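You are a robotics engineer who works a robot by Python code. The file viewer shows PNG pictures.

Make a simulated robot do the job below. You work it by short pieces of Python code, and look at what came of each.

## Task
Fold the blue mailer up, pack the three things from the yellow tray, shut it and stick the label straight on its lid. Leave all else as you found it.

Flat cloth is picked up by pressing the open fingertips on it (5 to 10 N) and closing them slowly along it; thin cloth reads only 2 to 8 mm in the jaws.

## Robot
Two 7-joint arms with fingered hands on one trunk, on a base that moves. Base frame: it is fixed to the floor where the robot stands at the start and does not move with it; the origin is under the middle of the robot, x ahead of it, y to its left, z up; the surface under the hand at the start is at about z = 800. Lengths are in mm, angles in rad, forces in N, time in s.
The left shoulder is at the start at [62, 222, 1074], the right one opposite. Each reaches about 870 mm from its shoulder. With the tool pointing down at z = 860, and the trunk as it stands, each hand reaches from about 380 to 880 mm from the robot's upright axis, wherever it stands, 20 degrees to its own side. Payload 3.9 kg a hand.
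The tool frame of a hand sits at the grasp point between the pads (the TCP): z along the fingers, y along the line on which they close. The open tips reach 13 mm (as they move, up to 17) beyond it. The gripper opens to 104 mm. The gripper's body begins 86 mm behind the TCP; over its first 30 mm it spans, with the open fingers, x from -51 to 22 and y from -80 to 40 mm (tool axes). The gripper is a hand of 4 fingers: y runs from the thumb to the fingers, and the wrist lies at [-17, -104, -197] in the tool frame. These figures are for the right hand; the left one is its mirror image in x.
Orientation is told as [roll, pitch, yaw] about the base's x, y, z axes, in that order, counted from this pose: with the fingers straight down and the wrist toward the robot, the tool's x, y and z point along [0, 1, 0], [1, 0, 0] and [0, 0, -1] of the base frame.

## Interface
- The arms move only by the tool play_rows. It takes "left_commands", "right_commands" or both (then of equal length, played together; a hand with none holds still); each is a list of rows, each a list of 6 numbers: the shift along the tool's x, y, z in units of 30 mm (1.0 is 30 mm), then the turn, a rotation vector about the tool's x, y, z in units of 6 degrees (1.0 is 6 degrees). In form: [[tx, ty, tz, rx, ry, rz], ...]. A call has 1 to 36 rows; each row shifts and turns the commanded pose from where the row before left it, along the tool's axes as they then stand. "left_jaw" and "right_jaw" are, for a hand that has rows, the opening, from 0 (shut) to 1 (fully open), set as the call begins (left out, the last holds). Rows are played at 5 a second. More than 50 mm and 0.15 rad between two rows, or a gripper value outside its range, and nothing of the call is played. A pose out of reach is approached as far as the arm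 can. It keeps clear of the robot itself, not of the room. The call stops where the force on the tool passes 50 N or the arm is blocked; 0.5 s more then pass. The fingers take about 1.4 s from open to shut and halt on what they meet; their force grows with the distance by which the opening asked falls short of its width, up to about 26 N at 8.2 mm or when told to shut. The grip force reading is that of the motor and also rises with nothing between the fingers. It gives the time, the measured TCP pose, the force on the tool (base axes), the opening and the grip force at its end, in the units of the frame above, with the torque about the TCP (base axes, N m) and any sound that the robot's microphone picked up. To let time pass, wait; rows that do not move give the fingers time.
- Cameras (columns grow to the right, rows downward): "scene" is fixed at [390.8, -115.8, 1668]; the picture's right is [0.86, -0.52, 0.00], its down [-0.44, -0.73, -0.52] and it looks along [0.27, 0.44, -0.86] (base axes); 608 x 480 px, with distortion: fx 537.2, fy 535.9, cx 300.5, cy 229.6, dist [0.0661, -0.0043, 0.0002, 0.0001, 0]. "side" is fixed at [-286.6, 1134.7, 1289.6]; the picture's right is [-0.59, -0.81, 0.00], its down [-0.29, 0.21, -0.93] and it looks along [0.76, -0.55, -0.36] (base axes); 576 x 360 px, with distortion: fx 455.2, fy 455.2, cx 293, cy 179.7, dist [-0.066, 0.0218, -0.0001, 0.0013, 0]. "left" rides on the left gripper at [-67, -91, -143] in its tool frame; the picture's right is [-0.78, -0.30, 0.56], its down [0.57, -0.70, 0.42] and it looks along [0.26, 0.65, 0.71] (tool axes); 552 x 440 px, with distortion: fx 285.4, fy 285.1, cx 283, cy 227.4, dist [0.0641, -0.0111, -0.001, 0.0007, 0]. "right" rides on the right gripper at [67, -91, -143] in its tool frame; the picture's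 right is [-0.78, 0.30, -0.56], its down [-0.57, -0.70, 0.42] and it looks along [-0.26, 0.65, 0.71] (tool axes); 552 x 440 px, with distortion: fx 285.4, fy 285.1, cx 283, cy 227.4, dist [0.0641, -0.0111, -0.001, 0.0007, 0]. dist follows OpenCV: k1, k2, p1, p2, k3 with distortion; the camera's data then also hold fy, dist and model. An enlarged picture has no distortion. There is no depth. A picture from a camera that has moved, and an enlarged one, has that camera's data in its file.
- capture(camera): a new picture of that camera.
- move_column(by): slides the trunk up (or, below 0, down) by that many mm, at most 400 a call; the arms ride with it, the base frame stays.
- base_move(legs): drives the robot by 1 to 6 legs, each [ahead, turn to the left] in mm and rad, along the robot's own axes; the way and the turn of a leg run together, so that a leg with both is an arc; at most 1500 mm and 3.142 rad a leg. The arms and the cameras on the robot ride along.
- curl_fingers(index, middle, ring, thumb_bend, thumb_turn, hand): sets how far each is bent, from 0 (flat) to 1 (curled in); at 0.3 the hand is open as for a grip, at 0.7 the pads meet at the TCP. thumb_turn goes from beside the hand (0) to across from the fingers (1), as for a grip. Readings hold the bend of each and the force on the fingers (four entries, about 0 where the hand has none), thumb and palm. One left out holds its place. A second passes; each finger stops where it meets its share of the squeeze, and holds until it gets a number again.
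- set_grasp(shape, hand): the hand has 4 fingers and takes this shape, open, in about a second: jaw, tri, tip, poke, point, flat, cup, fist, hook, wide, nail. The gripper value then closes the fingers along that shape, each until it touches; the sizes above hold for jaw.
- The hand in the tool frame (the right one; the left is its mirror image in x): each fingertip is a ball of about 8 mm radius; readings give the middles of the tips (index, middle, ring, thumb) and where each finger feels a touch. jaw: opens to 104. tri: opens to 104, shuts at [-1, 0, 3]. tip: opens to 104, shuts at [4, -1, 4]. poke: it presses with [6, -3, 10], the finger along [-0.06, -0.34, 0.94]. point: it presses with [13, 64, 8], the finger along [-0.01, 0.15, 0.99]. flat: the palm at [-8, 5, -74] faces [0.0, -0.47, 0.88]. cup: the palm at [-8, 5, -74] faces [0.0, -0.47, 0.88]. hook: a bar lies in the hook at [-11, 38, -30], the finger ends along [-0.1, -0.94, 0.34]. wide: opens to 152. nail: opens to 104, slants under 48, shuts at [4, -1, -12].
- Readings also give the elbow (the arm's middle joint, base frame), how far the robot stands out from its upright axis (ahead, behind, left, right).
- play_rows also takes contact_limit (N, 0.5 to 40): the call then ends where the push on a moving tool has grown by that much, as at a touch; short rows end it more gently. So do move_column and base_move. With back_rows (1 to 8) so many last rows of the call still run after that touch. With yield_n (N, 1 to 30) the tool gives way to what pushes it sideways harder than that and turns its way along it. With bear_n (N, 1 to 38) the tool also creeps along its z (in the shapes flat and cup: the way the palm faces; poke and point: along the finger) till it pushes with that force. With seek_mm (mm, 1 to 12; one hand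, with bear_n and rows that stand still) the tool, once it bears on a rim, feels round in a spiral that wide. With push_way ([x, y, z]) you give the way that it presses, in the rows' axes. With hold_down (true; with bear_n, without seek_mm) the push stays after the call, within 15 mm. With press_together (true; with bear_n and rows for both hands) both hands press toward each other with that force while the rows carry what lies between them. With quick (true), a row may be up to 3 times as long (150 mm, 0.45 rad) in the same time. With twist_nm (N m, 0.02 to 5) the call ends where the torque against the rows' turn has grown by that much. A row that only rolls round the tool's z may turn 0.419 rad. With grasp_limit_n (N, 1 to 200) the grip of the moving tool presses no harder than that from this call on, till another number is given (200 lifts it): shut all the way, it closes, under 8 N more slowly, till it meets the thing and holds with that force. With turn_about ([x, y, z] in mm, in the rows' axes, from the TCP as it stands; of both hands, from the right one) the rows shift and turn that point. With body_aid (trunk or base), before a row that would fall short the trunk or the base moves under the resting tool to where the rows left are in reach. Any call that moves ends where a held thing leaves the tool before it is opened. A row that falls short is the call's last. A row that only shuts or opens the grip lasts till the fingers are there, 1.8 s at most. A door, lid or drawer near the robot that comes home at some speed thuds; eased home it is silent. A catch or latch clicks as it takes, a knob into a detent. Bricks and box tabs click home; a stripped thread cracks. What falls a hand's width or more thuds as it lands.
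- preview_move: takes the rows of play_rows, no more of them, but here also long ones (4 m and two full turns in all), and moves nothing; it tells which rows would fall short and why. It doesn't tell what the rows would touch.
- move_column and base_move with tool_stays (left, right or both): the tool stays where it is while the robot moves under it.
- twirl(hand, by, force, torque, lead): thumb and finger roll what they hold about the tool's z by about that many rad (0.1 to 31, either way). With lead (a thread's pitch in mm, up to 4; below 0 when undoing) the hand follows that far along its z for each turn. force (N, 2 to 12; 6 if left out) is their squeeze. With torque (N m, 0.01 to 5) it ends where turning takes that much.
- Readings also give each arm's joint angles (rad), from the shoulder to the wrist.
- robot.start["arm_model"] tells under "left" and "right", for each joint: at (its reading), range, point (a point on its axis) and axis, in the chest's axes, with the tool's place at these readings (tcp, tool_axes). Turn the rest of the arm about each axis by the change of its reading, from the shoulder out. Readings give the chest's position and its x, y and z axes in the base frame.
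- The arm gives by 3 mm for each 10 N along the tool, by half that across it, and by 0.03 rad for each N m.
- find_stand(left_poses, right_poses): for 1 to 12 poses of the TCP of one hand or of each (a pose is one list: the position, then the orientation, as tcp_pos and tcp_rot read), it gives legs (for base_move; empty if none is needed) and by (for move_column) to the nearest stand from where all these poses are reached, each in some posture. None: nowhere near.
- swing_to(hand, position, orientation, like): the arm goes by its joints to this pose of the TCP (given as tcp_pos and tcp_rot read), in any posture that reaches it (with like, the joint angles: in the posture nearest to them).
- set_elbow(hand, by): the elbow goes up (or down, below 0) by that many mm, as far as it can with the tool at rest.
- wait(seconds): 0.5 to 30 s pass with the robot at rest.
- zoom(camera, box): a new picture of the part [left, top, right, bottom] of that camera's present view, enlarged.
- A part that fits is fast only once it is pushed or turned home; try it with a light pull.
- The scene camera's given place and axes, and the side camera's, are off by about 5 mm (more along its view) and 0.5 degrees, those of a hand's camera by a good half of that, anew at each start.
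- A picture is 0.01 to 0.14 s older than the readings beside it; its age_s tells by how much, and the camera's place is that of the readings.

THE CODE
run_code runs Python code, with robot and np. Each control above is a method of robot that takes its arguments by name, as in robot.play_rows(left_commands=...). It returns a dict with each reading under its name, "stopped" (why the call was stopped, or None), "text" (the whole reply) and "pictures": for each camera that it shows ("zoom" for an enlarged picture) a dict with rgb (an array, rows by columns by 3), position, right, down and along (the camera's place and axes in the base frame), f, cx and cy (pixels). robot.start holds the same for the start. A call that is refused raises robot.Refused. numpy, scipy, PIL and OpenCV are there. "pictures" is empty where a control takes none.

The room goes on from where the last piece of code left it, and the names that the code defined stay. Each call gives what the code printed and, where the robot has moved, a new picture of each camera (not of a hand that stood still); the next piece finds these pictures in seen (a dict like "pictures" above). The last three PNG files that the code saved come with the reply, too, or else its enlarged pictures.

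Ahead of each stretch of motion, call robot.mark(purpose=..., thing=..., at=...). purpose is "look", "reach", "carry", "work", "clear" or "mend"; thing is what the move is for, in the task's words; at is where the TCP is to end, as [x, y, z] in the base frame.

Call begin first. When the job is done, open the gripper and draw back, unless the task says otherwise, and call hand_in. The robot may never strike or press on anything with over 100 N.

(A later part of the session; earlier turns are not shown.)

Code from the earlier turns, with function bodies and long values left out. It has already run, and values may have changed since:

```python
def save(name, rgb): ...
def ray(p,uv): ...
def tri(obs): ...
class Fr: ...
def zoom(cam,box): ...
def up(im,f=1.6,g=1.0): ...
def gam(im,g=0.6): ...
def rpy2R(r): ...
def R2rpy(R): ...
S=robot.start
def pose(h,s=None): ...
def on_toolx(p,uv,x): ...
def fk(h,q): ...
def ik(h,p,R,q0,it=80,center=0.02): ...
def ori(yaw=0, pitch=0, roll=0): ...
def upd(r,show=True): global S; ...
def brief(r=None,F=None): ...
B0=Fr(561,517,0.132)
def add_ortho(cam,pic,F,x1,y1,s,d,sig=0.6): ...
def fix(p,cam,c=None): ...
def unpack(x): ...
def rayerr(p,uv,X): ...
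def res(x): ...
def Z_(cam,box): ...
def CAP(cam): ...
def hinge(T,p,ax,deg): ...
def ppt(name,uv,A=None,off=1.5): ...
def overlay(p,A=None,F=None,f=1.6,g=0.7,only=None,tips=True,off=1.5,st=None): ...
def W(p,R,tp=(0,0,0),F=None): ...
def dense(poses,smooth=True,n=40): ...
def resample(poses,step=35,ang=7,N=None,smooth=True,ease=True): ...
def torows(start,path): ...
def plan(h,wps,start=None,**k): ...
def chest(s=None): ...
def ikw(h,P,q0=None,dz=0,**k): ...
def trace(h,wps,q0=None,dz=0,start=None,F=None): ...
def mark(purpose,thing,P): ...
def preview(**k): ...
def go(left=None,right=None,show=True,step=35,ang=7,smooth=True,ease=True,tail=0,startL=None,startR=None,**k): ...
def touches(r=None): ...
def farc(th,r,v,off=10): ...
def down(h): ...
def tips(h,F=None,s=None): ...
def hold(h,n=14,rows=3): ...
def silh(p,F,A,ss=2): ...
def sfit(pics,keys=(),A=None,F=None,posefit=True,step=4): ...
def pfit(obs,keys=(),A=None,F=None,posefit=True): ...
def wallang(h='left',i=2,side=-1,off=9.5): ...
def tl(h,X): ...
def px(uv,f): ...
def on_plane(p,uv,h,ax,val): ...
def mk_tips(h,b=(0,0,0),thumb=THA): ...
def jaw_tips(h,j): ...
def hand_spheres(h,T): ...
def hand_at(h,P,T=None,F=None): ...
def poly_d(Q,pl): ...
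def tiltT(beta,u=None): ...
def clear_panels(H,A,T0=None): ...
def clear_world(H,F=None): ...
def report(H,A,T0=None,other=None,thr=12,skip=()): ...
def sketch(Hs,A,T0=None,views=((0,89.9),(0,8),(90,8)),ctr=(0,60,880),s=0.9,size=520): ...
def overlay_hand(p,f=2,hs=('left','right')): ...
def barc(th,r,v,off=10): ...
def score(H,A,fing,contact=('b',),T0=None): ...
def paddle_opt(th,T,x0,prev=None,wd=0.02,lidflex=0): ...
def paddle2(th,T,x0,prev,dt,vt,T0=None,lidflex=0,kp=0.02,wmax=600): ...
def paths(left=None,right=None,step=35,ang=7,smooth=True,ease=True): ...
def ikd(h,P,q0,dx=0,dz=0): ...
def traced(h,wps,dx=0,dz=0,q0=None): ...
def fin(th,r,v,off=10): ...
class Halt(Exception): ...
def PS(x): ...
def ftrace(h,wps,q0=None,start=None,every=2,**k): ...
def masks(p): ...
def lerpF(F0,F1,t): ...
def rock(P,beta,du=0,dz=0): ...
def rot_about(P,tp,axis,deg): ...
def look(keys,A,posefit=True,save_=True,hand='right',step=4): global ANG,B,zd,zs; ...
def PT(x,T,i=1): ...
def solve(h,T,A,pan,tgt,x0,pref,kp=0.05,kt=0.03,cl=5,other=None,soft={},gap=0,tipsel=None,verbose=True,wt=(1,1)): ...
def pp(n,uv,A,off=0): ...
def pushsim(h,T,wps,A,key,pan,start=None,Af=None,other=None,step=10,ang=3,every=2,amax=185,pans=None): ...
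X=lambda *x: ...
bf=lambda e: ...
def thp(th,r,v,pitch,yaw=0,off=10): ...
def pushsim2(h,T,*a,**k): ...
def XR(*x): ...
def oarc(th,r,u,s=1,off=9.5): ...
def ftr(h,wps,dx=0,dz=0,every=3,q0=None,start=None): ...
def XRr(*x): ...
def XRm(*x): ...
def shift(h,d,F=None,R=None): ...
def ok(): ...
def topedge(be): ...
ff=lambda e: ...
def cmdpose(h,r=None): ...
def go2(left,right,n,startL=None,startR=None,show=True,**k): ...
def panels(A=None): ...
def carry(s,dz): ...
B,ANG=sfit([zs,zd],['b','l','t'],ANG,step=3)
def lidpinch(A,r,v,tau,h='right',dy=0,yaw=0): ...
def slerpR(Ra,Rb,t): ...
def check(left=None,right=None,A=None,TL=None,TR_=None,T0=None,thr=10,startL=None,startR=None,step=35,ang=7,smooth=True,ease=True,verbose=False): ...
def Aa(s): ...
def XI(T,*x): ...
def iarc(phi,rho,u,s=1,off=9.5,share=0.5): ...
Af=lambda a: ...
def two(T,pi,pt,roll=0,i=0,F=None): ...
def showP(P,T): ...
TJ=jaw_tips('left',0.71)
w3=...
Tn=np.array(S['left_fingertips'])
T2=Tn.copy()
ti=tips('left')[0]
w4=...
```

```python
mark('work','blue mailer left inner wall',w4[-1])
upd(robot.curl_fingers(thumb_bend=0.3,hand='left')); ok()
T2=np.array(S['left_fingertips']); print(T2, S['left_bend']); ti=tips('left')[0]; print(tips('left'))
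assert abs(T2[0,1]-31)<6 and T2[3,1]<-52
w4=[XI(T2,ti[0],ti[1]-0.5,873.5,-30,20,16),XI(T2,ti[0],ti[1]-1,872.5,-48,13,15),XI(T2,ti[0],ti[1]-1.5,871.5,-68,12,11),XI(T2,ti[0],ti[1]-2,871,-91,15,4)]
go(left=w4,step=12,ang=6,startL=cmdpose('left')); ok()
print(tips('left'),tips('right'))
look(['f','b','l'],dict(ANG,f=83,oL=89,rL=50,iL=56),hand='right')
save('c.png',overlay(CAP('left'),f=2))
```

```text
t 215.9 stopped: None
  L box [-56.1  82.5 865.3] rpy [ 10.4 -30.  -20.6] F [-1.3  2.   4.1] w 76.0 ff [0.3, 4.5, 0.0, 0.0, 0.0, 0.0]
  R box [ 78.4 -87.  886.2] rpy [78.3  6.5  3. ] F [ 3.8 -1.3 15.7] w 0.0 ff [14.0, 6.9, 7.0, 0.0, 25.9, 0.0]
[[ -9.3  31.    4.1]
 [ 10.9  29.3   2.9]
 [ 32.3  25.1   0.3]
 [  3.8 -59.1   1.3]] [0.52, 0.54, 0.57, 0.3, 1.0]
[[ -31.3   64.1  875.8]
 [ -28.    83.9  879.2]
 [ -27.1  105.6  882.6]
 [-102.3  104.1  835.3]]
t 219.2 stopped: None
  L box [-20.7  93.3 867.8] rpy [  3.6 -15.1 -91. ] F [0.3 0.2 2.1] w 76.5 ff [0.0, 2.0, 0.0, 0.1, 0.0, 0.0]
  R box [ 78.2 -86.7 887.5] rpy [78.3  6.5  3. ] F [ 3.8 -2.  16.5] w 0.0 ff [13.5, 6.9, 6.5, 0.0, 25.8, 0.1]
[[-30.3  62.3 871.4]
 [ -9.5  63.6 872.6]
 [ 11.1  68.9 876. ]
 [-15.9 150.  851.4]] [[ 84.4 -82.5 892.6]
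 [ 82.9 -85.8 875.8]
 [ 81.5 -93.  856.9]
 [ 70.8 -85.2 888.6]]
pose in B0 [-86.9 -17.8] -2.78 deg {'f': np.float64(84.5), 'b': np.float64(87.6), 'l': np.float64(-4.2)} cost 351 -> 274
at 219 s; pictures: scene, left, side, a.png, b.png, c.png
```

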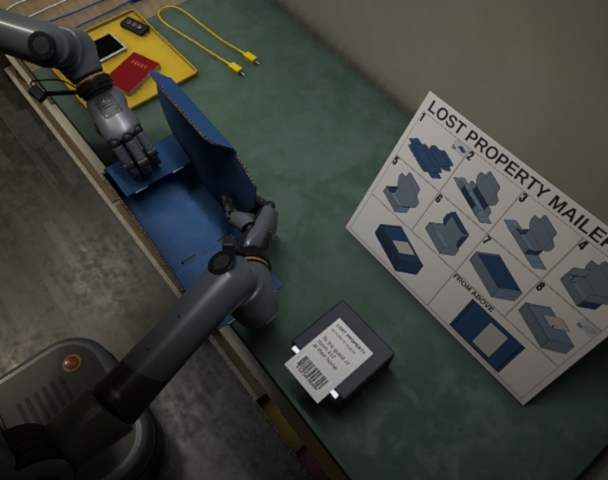

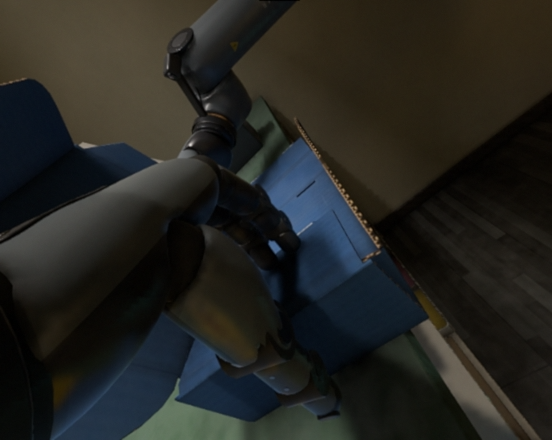

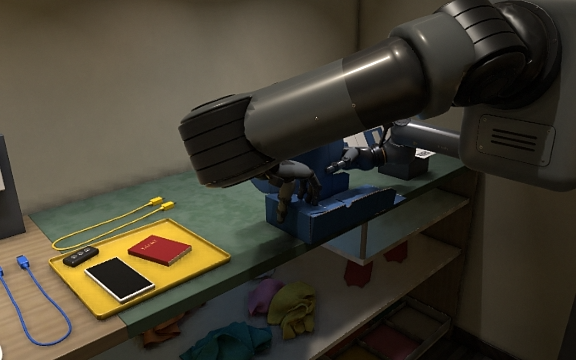

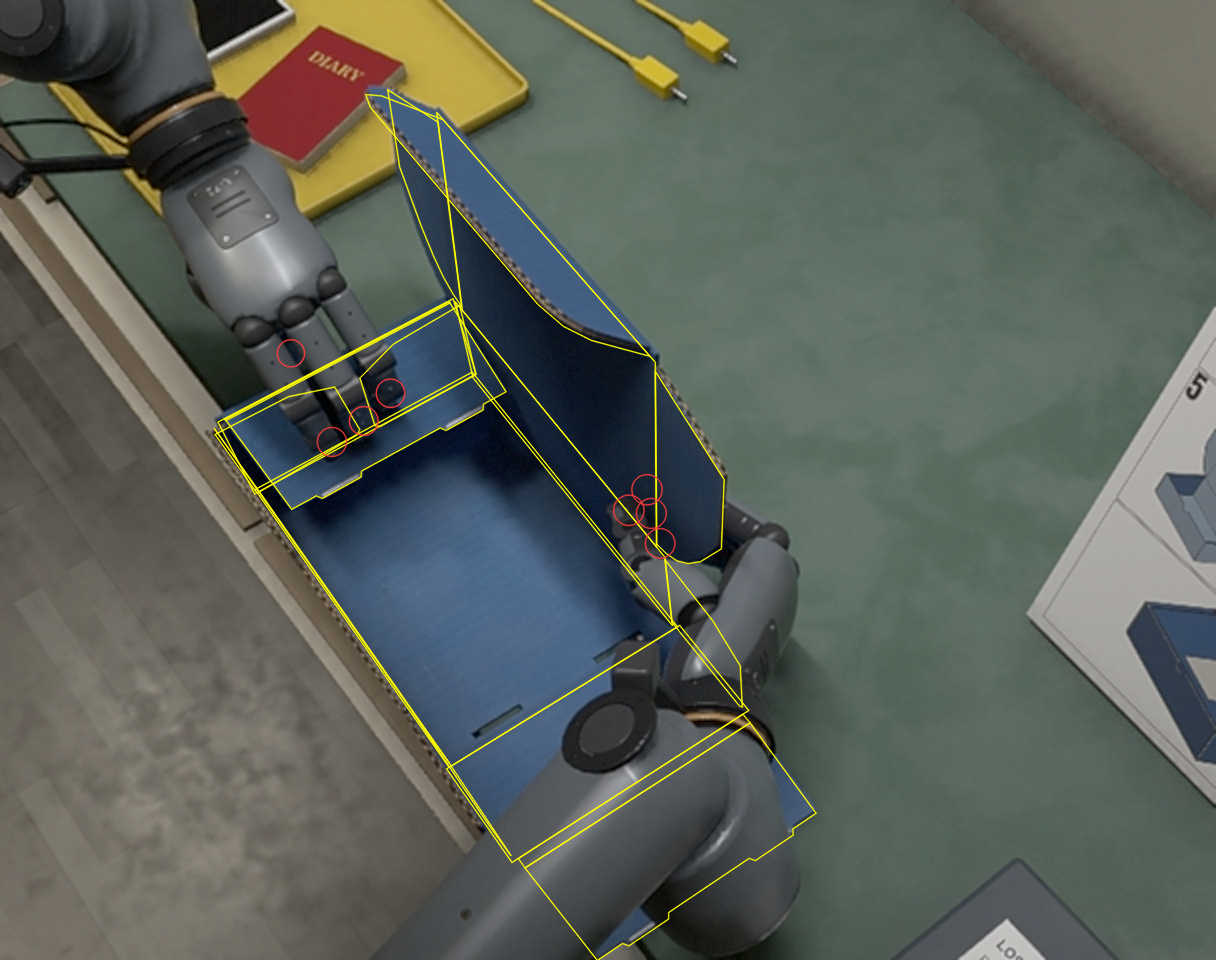

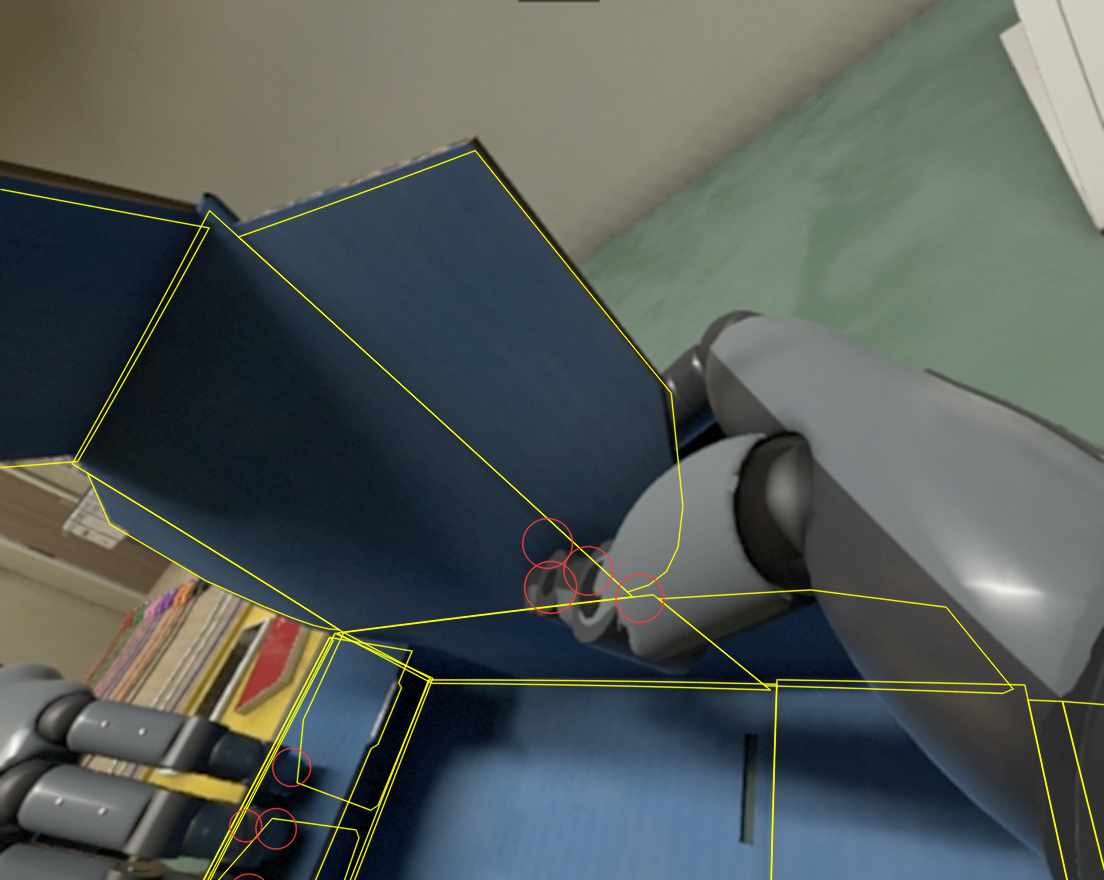

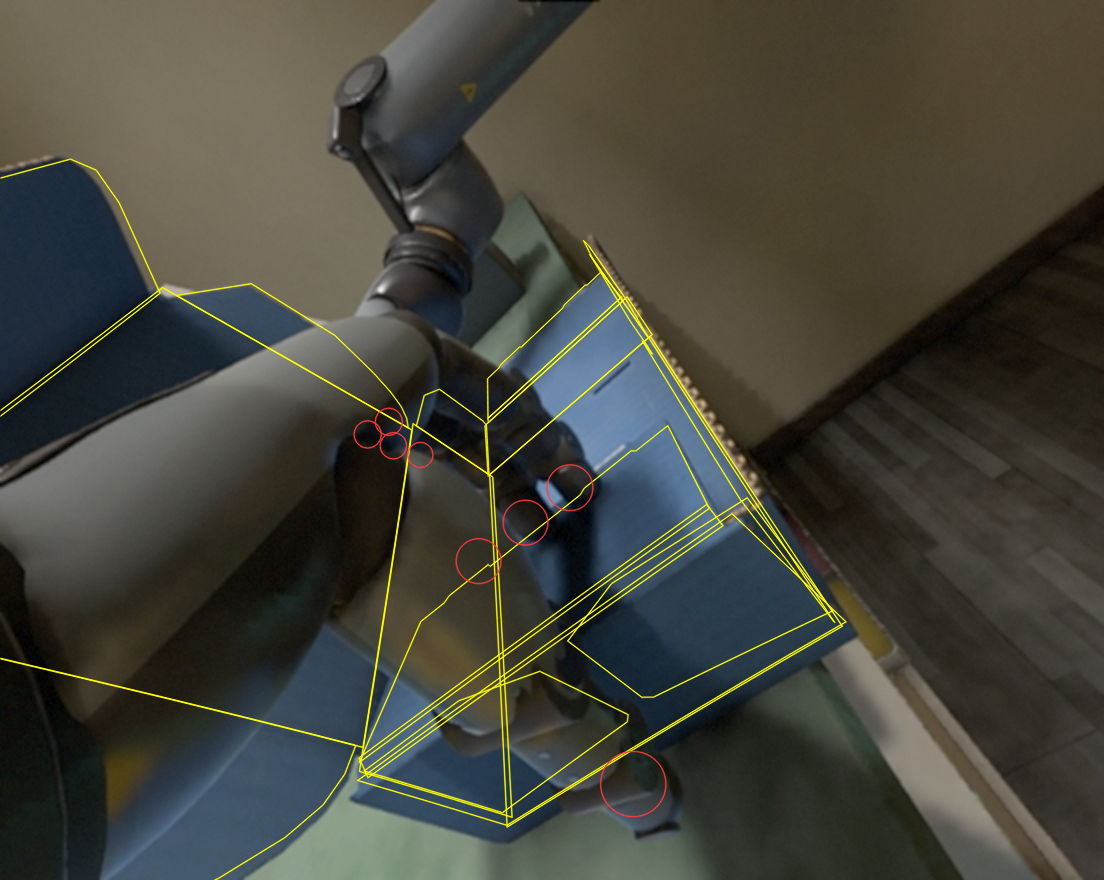

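```python
Pend=W((-20,94,840),ori(-91,2,1))
mark('work','blue mailer left inner wall',Pend)
upd(robot.curl_fingers(thumb_bend=0.495,hand='left')); ok()
T3=np.array(S['left_fingertips']); print(T3, S['left_bend']); tl=tips('left'); print(tl)
assert abs(T3[0,1]-31)<6
w5=[PT(np.array([tl[3,0],tl[3,1]-0.5,848,-91,8,2.]),T3,3),PT(np.array([tl[3,0],min(tl[3,1],126),839,-91,2,0.]),T3,3)]
for w in w5: showP(w,T3)
go(left=w5,step=7,ang=3,startL=cmdpose('left'),tail=1); ok()
print(tips('left'),tips('right'))
look(['f','b','l'],dict(ANG,f=85,oL=89,rL=65,iL=70),hand='right')
save('c.png',overlay(CAP('left'),f=2))
```

```text
t 220.2 stopped: None
  L box [-21.5  92.4 867.7] rpy [  3.7 -15.1 -90.8] F [0.7 0.6 2.1] w 53.0 ff [0.0, 2.3, 0.0, 0.1, 0.1, 0.1]
  R box [ 77.7 -87.3 887.4] rpy [78.3  6.5  3. ] F [ 3.  -1.3 16.4] w 0.0 ff [13.6, 7.0, 6.5, 0.0, 25.9, 0.0]
[[ -9.3  31.    4.1]
 [ 11.5  29.7   3.8]
 [ 32.3  25.1   0.3]
 [  0.8 -36.6   3.6]] [0.52, 0.53, 0.57, 0.49, 1.0]
[[-30.9  61.4 871.2]
 [-10.2  62.8 872.5]
 [ 10.4  68.2 875.9]
 [-20.  126.8 854.8]]
[  2.  -8. -91.] [[-31.0, 59.0, 857.0], [-10.0, 60.0, 857.0], [10.0, 65.0, 861.0], [-20.0, 126.0, 848.0]]
[  0.  -2. -91.] [[-31.0, 59.0, 841.0], [-10.0, 60.0, 841.0], [10.0, 64.0, 844.0], [-20.0, 126.0, 839.0]]
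t 222.1 stopped: None
  L box [-24.3  88.9 844. ] rpy [ -0.1  -2.  -91. ] F [ 0.4 -0.8  1.6] w 53.1 ff [0.1, 1.8, 0.1, 0.0, 0.4, 0.0]
  R box [ 77.8 -87.3 887.3] rpy [78.3  6.5  3. ] F [ 3.  -1.7 15.5] w 0.0 ff [13.8, 7.0, 6.5, 0.0, 25.7, 0.0]
[[-34.2  58.  841. ]
 [-13.4  58.9 841.2]
 [  7.5  63.2 844.5]
 [-22.8 125.1 839.4]] [[ 84.  -83.1 892.4]
 [ 82.5 -86.3 875.6]
 [ 81.1 -93.5 856.7]
 [ 70.4 -85.8 888.4]]
pose in B0 [-86.9 -17.8] -2.78 deg {'f': np.float64(84.3), 'b': np.float64(87.6), 'l': np.float64(-4.2)} cost 438 -> 435
at 222 s; pictures: scene, left, side, a.png, b.png, c.png
```

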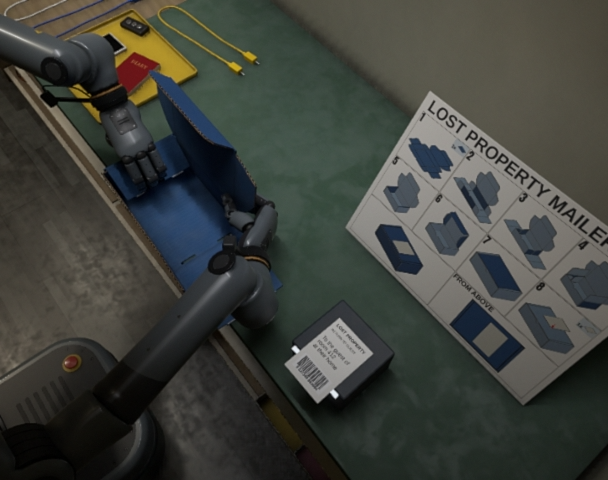

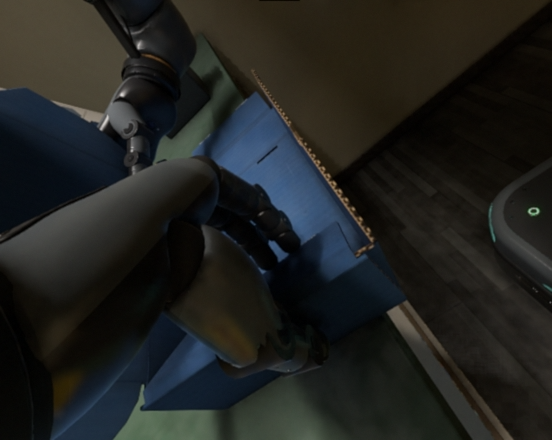

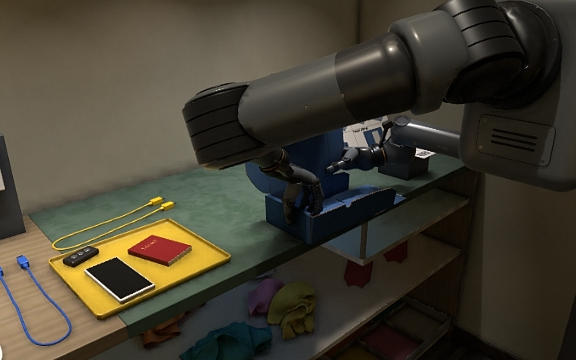

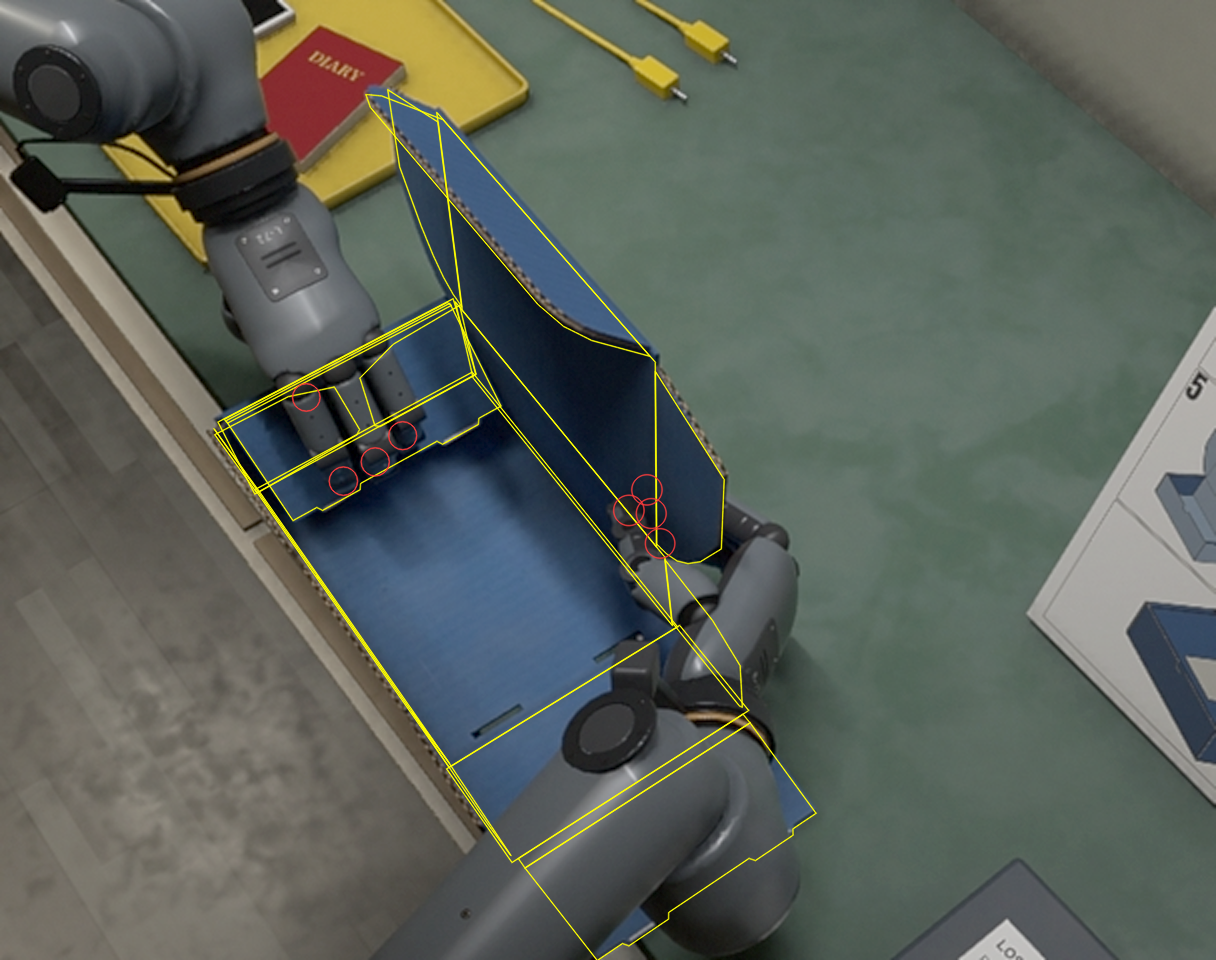

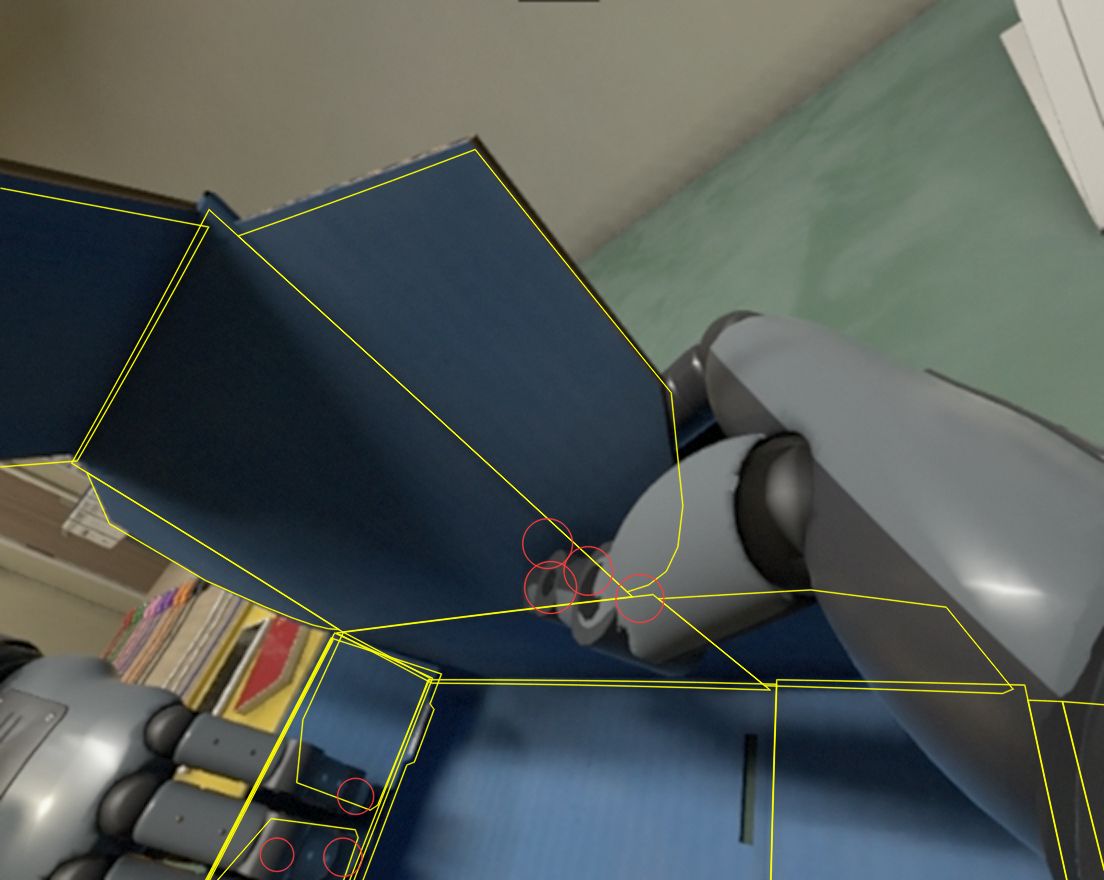

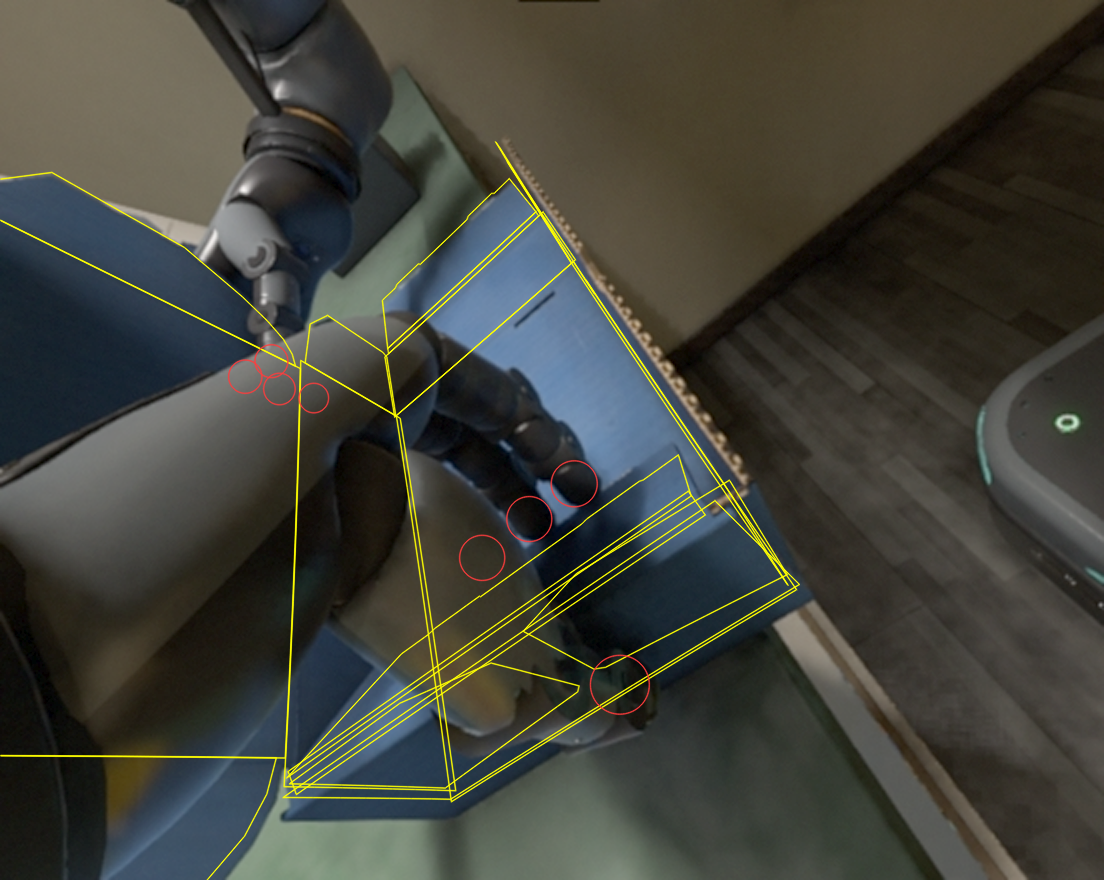

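```python
mark('work','blue mailer left inner wall',W((-22,110,841),ori(-90,0,0)))
upd(robot.curl_fingers(index=0.72,middle=0.72,ring=0.72,hand='left')); ok()
print(S['left_fingertips'], S['left_bend']); print(tips('left')); print([l for l in S['text'].split('\n') if 'sound' in l.lower() or 'click' in l.lower()])
save('c.png',overlay(CAP('left'),dict(ANG,rL=78,iL=80),f=2)); save('b.png',overlay(Z_('right',[100,280,260,440]),dict(ANG,rL=78,iL=80),f=2,g=0.5))
```

```text
t 223.4 stopped: None
  L box [-22.3  87.7 845.6] rpy [ -0.2  -2.  -91. ] F [-0.1 -2.8  0. ] w 34.0 ff [2.3, 0.1, 0.4, 0.0, 0.6, 0.1]
  R box [ 77.8 -87.3 887.3] rpy [78.3  6.5  3. ] F [ 4.  -0.6 16.1] w 0.0 ff [13.6, 6.9, 6.3, 0.0, 25.7, 0.1]
[[-8.0, 10.9, 4.8], [11.6, 19.8, 6.7], [30.4, 7.1, -1.0], [0.7, -38.1, 2.8]] [0.68, 0.59, 0.71, 0.56, 1.0]
[[-30.5  76.8 841.2]
 [-11.   67.5 839.6]
 [  8.   80.1 846.8]
 [-20.9 125.7 841.5]]
[]
at 223 s; pictures: scene, left, side, c.png, b.png
```

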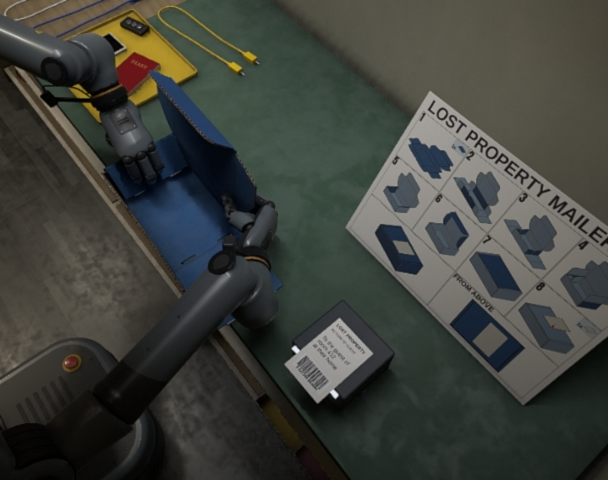

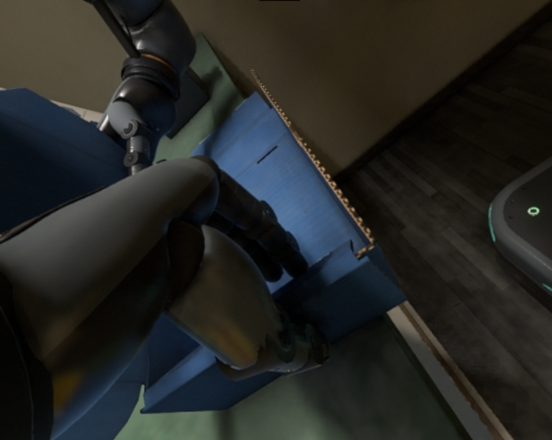

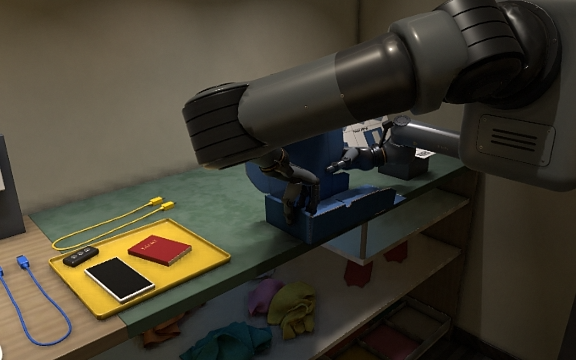

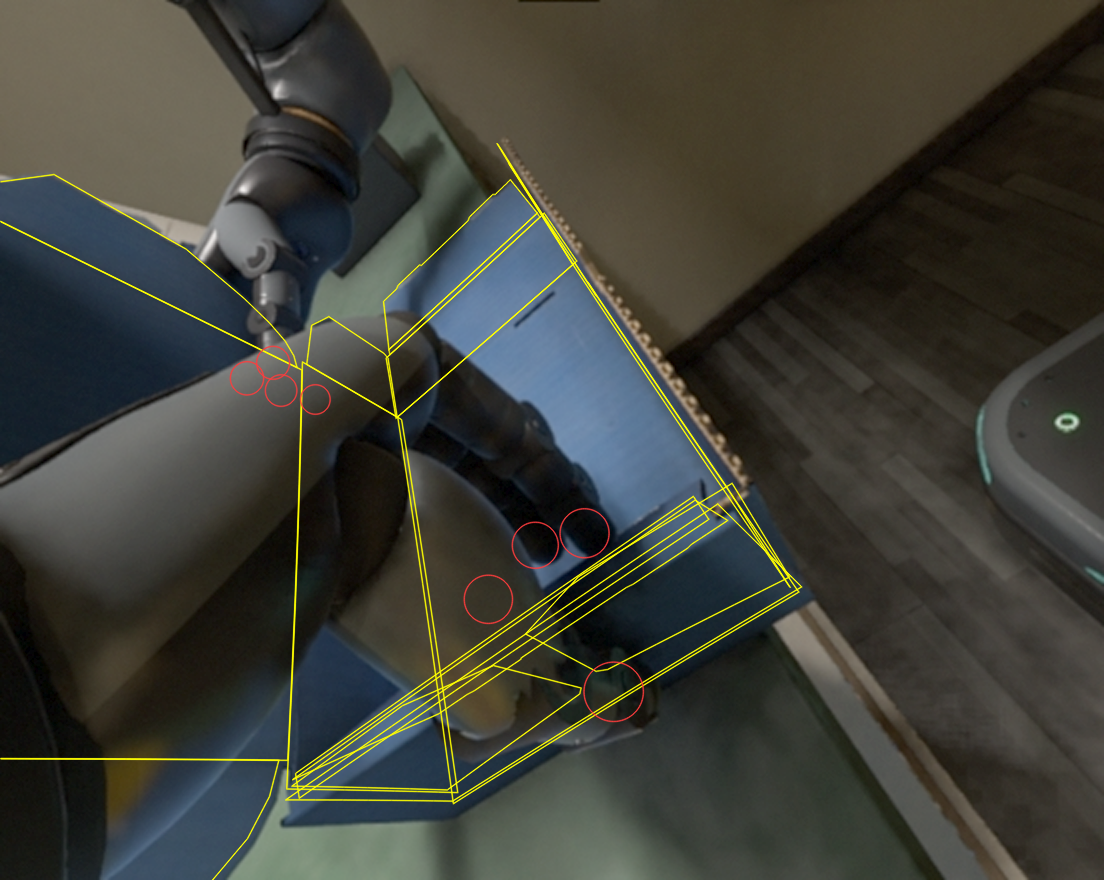

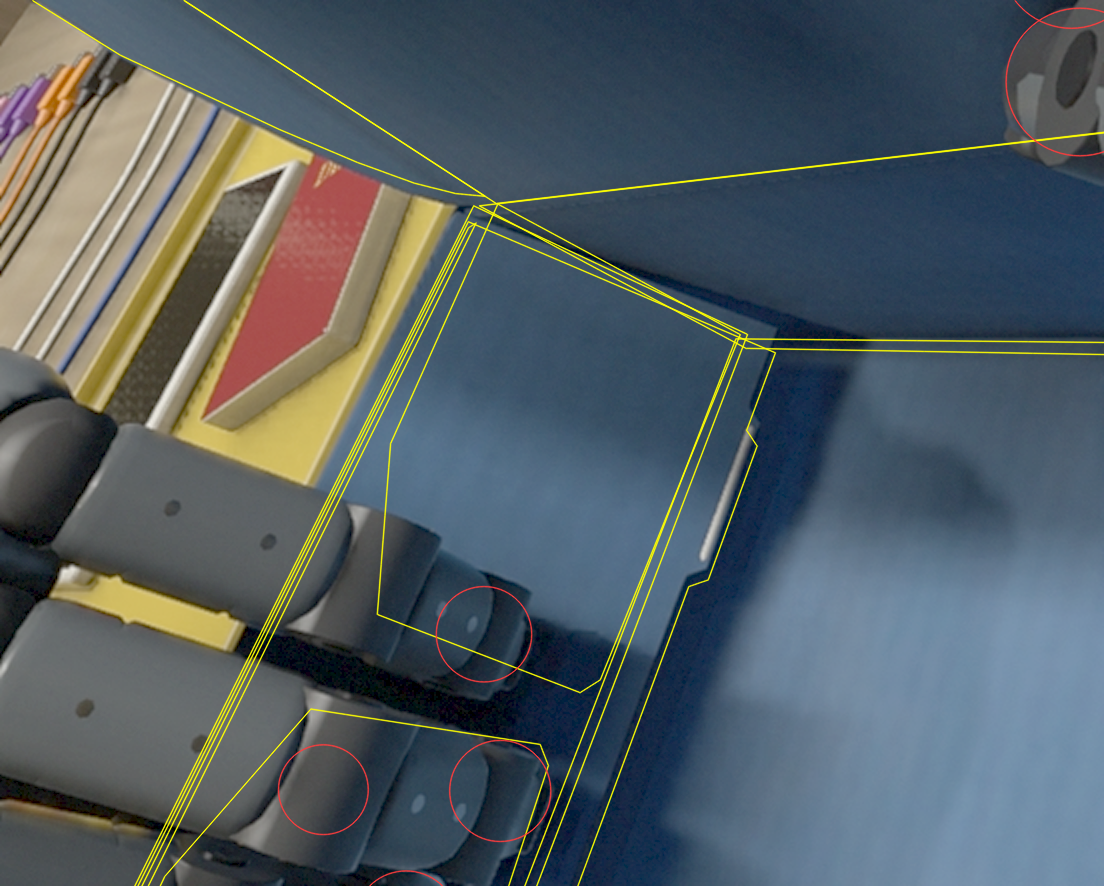

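```python
Pp=W((-21,111.5,844),ori(-90,0,0))
mark('work','blue mailer left inner wall',Pp)
go2([Pp],None,[5],left_jaw=0.0,grasp_limit_n=8); ok()
def sounds(): return [l for l in S['text'].split('\n') if any(w in l.lower() for w in('sound','click','heard','thud'))]
print(S['left_fingertips'], S['left_bend'],S['left_finger_force']); print(tips('left')); print(sounds())
save('c.png',overlay(CAP('left'),dict(ANG,rL=88,iL=88),f=2)); save('b.png',gam(up(Z_('right',[100,280,260,440])['rgb'],2),0.5))
```

```text
t 224.9 stopped: None
  L box [-19.5 110.8 843.1] rpy [  0.2  -0.1 -90.1] F [ 2.1 -6.8  0.4] w 8.9 ff [5.7, 4.0, 0.6, 0.0, 3.4, 0.0]
  R box [ 78.1 -86.2 886.8] rpy [78.3  6.5  3.2] F [ 1.2  2.8 15.4] w 0.0 ff [13.7, 6.0, 5.4, 0.0, 25.5, 0.0]
[[-7.1, 9.1, 4.9], [11.3, 10.5, 4.6], [30.5, 10.2, 0.4], [0.0, -17.4, 2.2]] [0.67, 0.68, 0.69, 0.61, 1.0] 7.6
[[-26.6 101.7 838.2]
 [ -8.2 100.3 838.6]
 [ 11.  100.6 842.8]
 [-19.5 128.2 840.9]]
[]
at 225 s; pictures: scene, left, side, c.png, b.png
```

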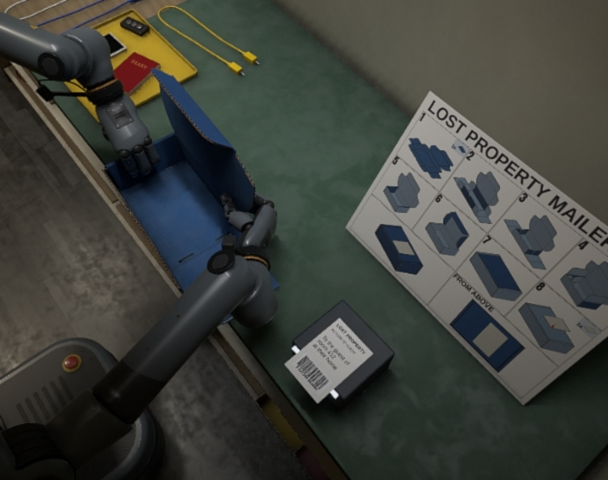

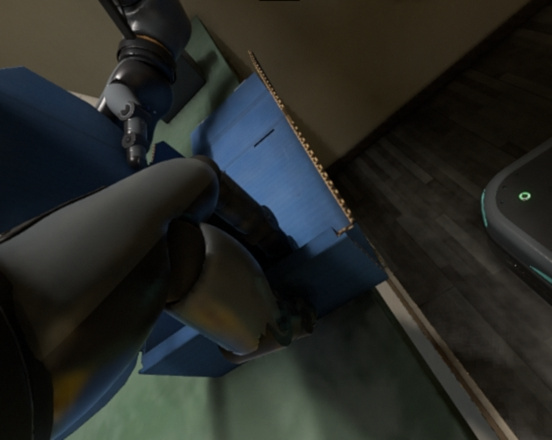

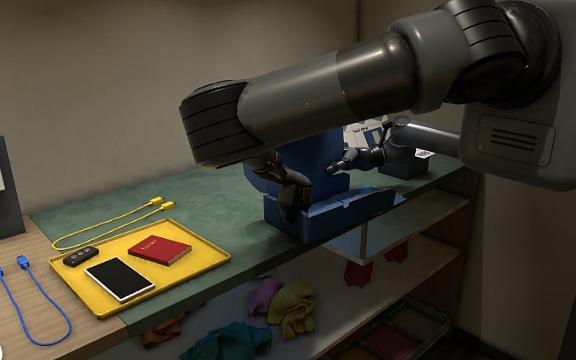

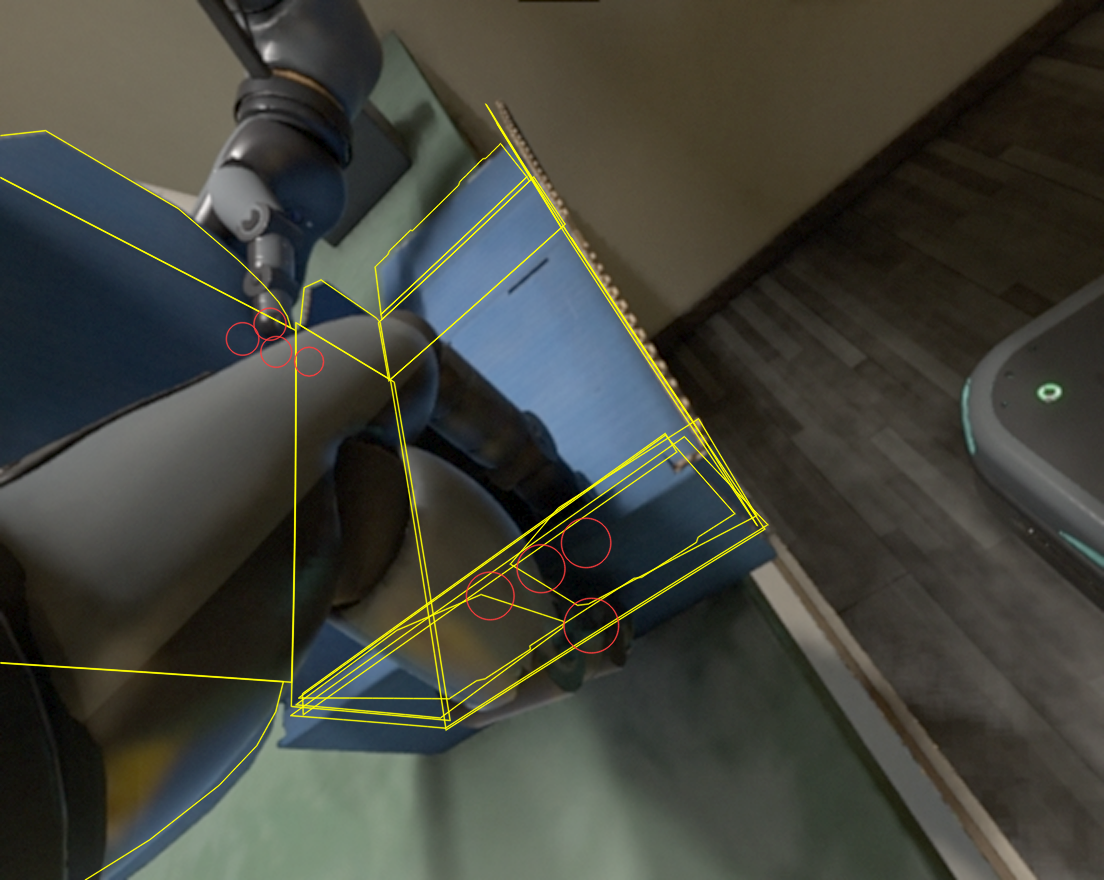

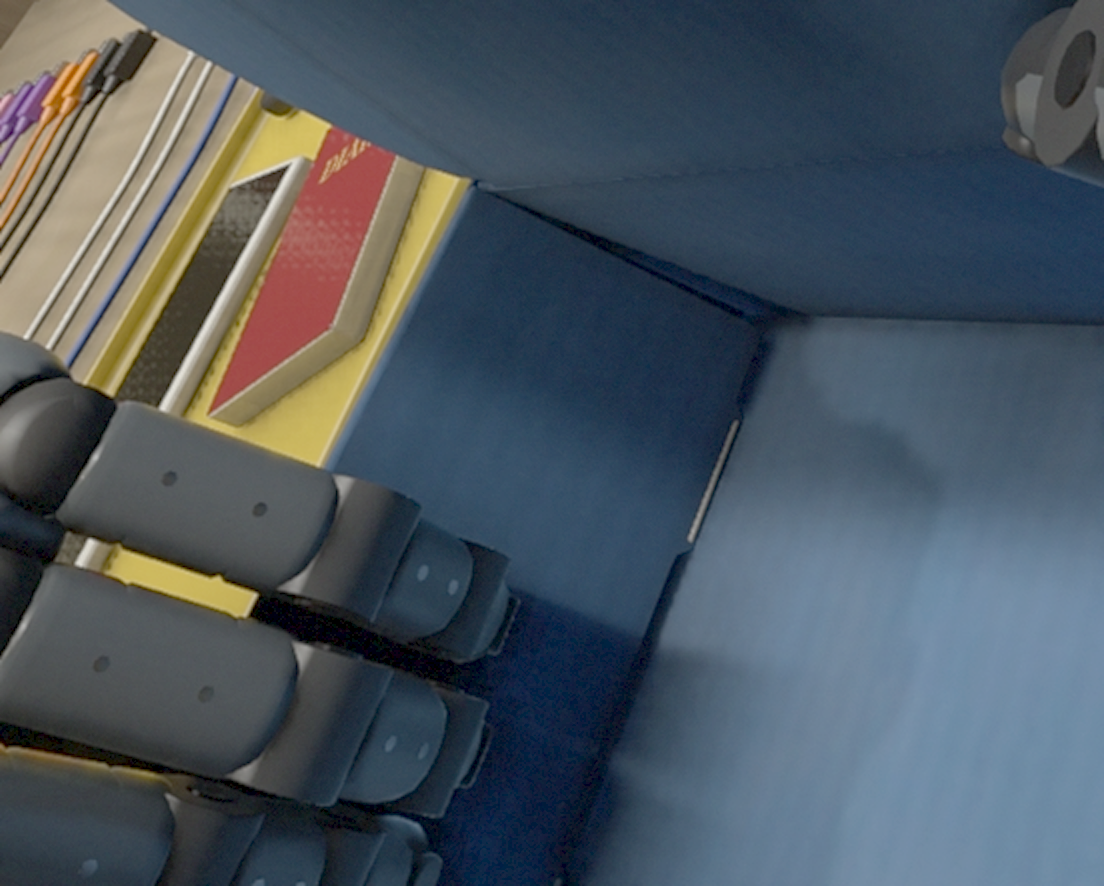

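```python
mark('work','blue mailer left inner wall tabs',W((-20,110,838),ori(-90,0,0)))
rows=[[0,0.03,0,0,0,0]]*2+[[0.]*6]*6
upd(robot.play_rows(left_commands=rows,left_jaw=0.0,grasp_limit_n=200,bear_n=10)); ok()
print(S['left_fingertips'], S['left_bend'],S['left_finger_force']); print(tips('left')); print(sounds()); print(S['text'][-400:])
save('c.png',gam(up(CAP('left')['rgb'],2),0.6)); save('b.png',gam(up(Z_('right',[100,280,260,440])['rgb'],2),0.5))
```

```text
t 226.9 stopped: None
  L box [-20.8 111.4 839. ] rpy [  0.5   0.2 -89.9] F [ 0.   0.5 11.7] w 3.7 ff [15.2, 7.4, 1.2, 0.0, 23.7, 0.0]
  R box [ 78.  -86.2 886.8] rpy [78.3  6.4  3.2] F [ 2.3  0.7 15.3] w 0.0 ff [14.0, 6.1, 5.9, 0.1, 25.3, 0.1]
[[-7.5, 3.6, 2.9], [10.7, 4.3, 3.8], [30.7, 5.9, -0.7], [0.2, -16.1, 0.7]] [0.71, 0.71, 0.71, 0.61, 1.0] 26.1
[[-28.3 107.8 836. ]
 [-10.1 107.1 835.3]
 [  9.9 105.5 839.9]
 [-20.6 127.5 838.4]]
[]
 0.426, -0.18, 1.59, 1.6, -0.801, 0.328]
right_elbow: [159.1, 116.9, 973.7]
left joints allow a turn about the tool's z of: [2.793, -2.618]
trunk travel left (down, up): [-684.0, 256.0]
robot x, y, heading: [-36.3, 429.3, 0.133]
stands out: [635.0, 242.0, 496.0, 405.0]
chest position: [-33.0, 430.4, 1233.0]
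chest axes: [[0.9915, 0.1302, 0.0025], [-0.1302, 0.9915, -0.0002], [-0.0025, -0.0001, 1.0]]
at 227 s; pictures: scene, left, side, c.png, b.png
```

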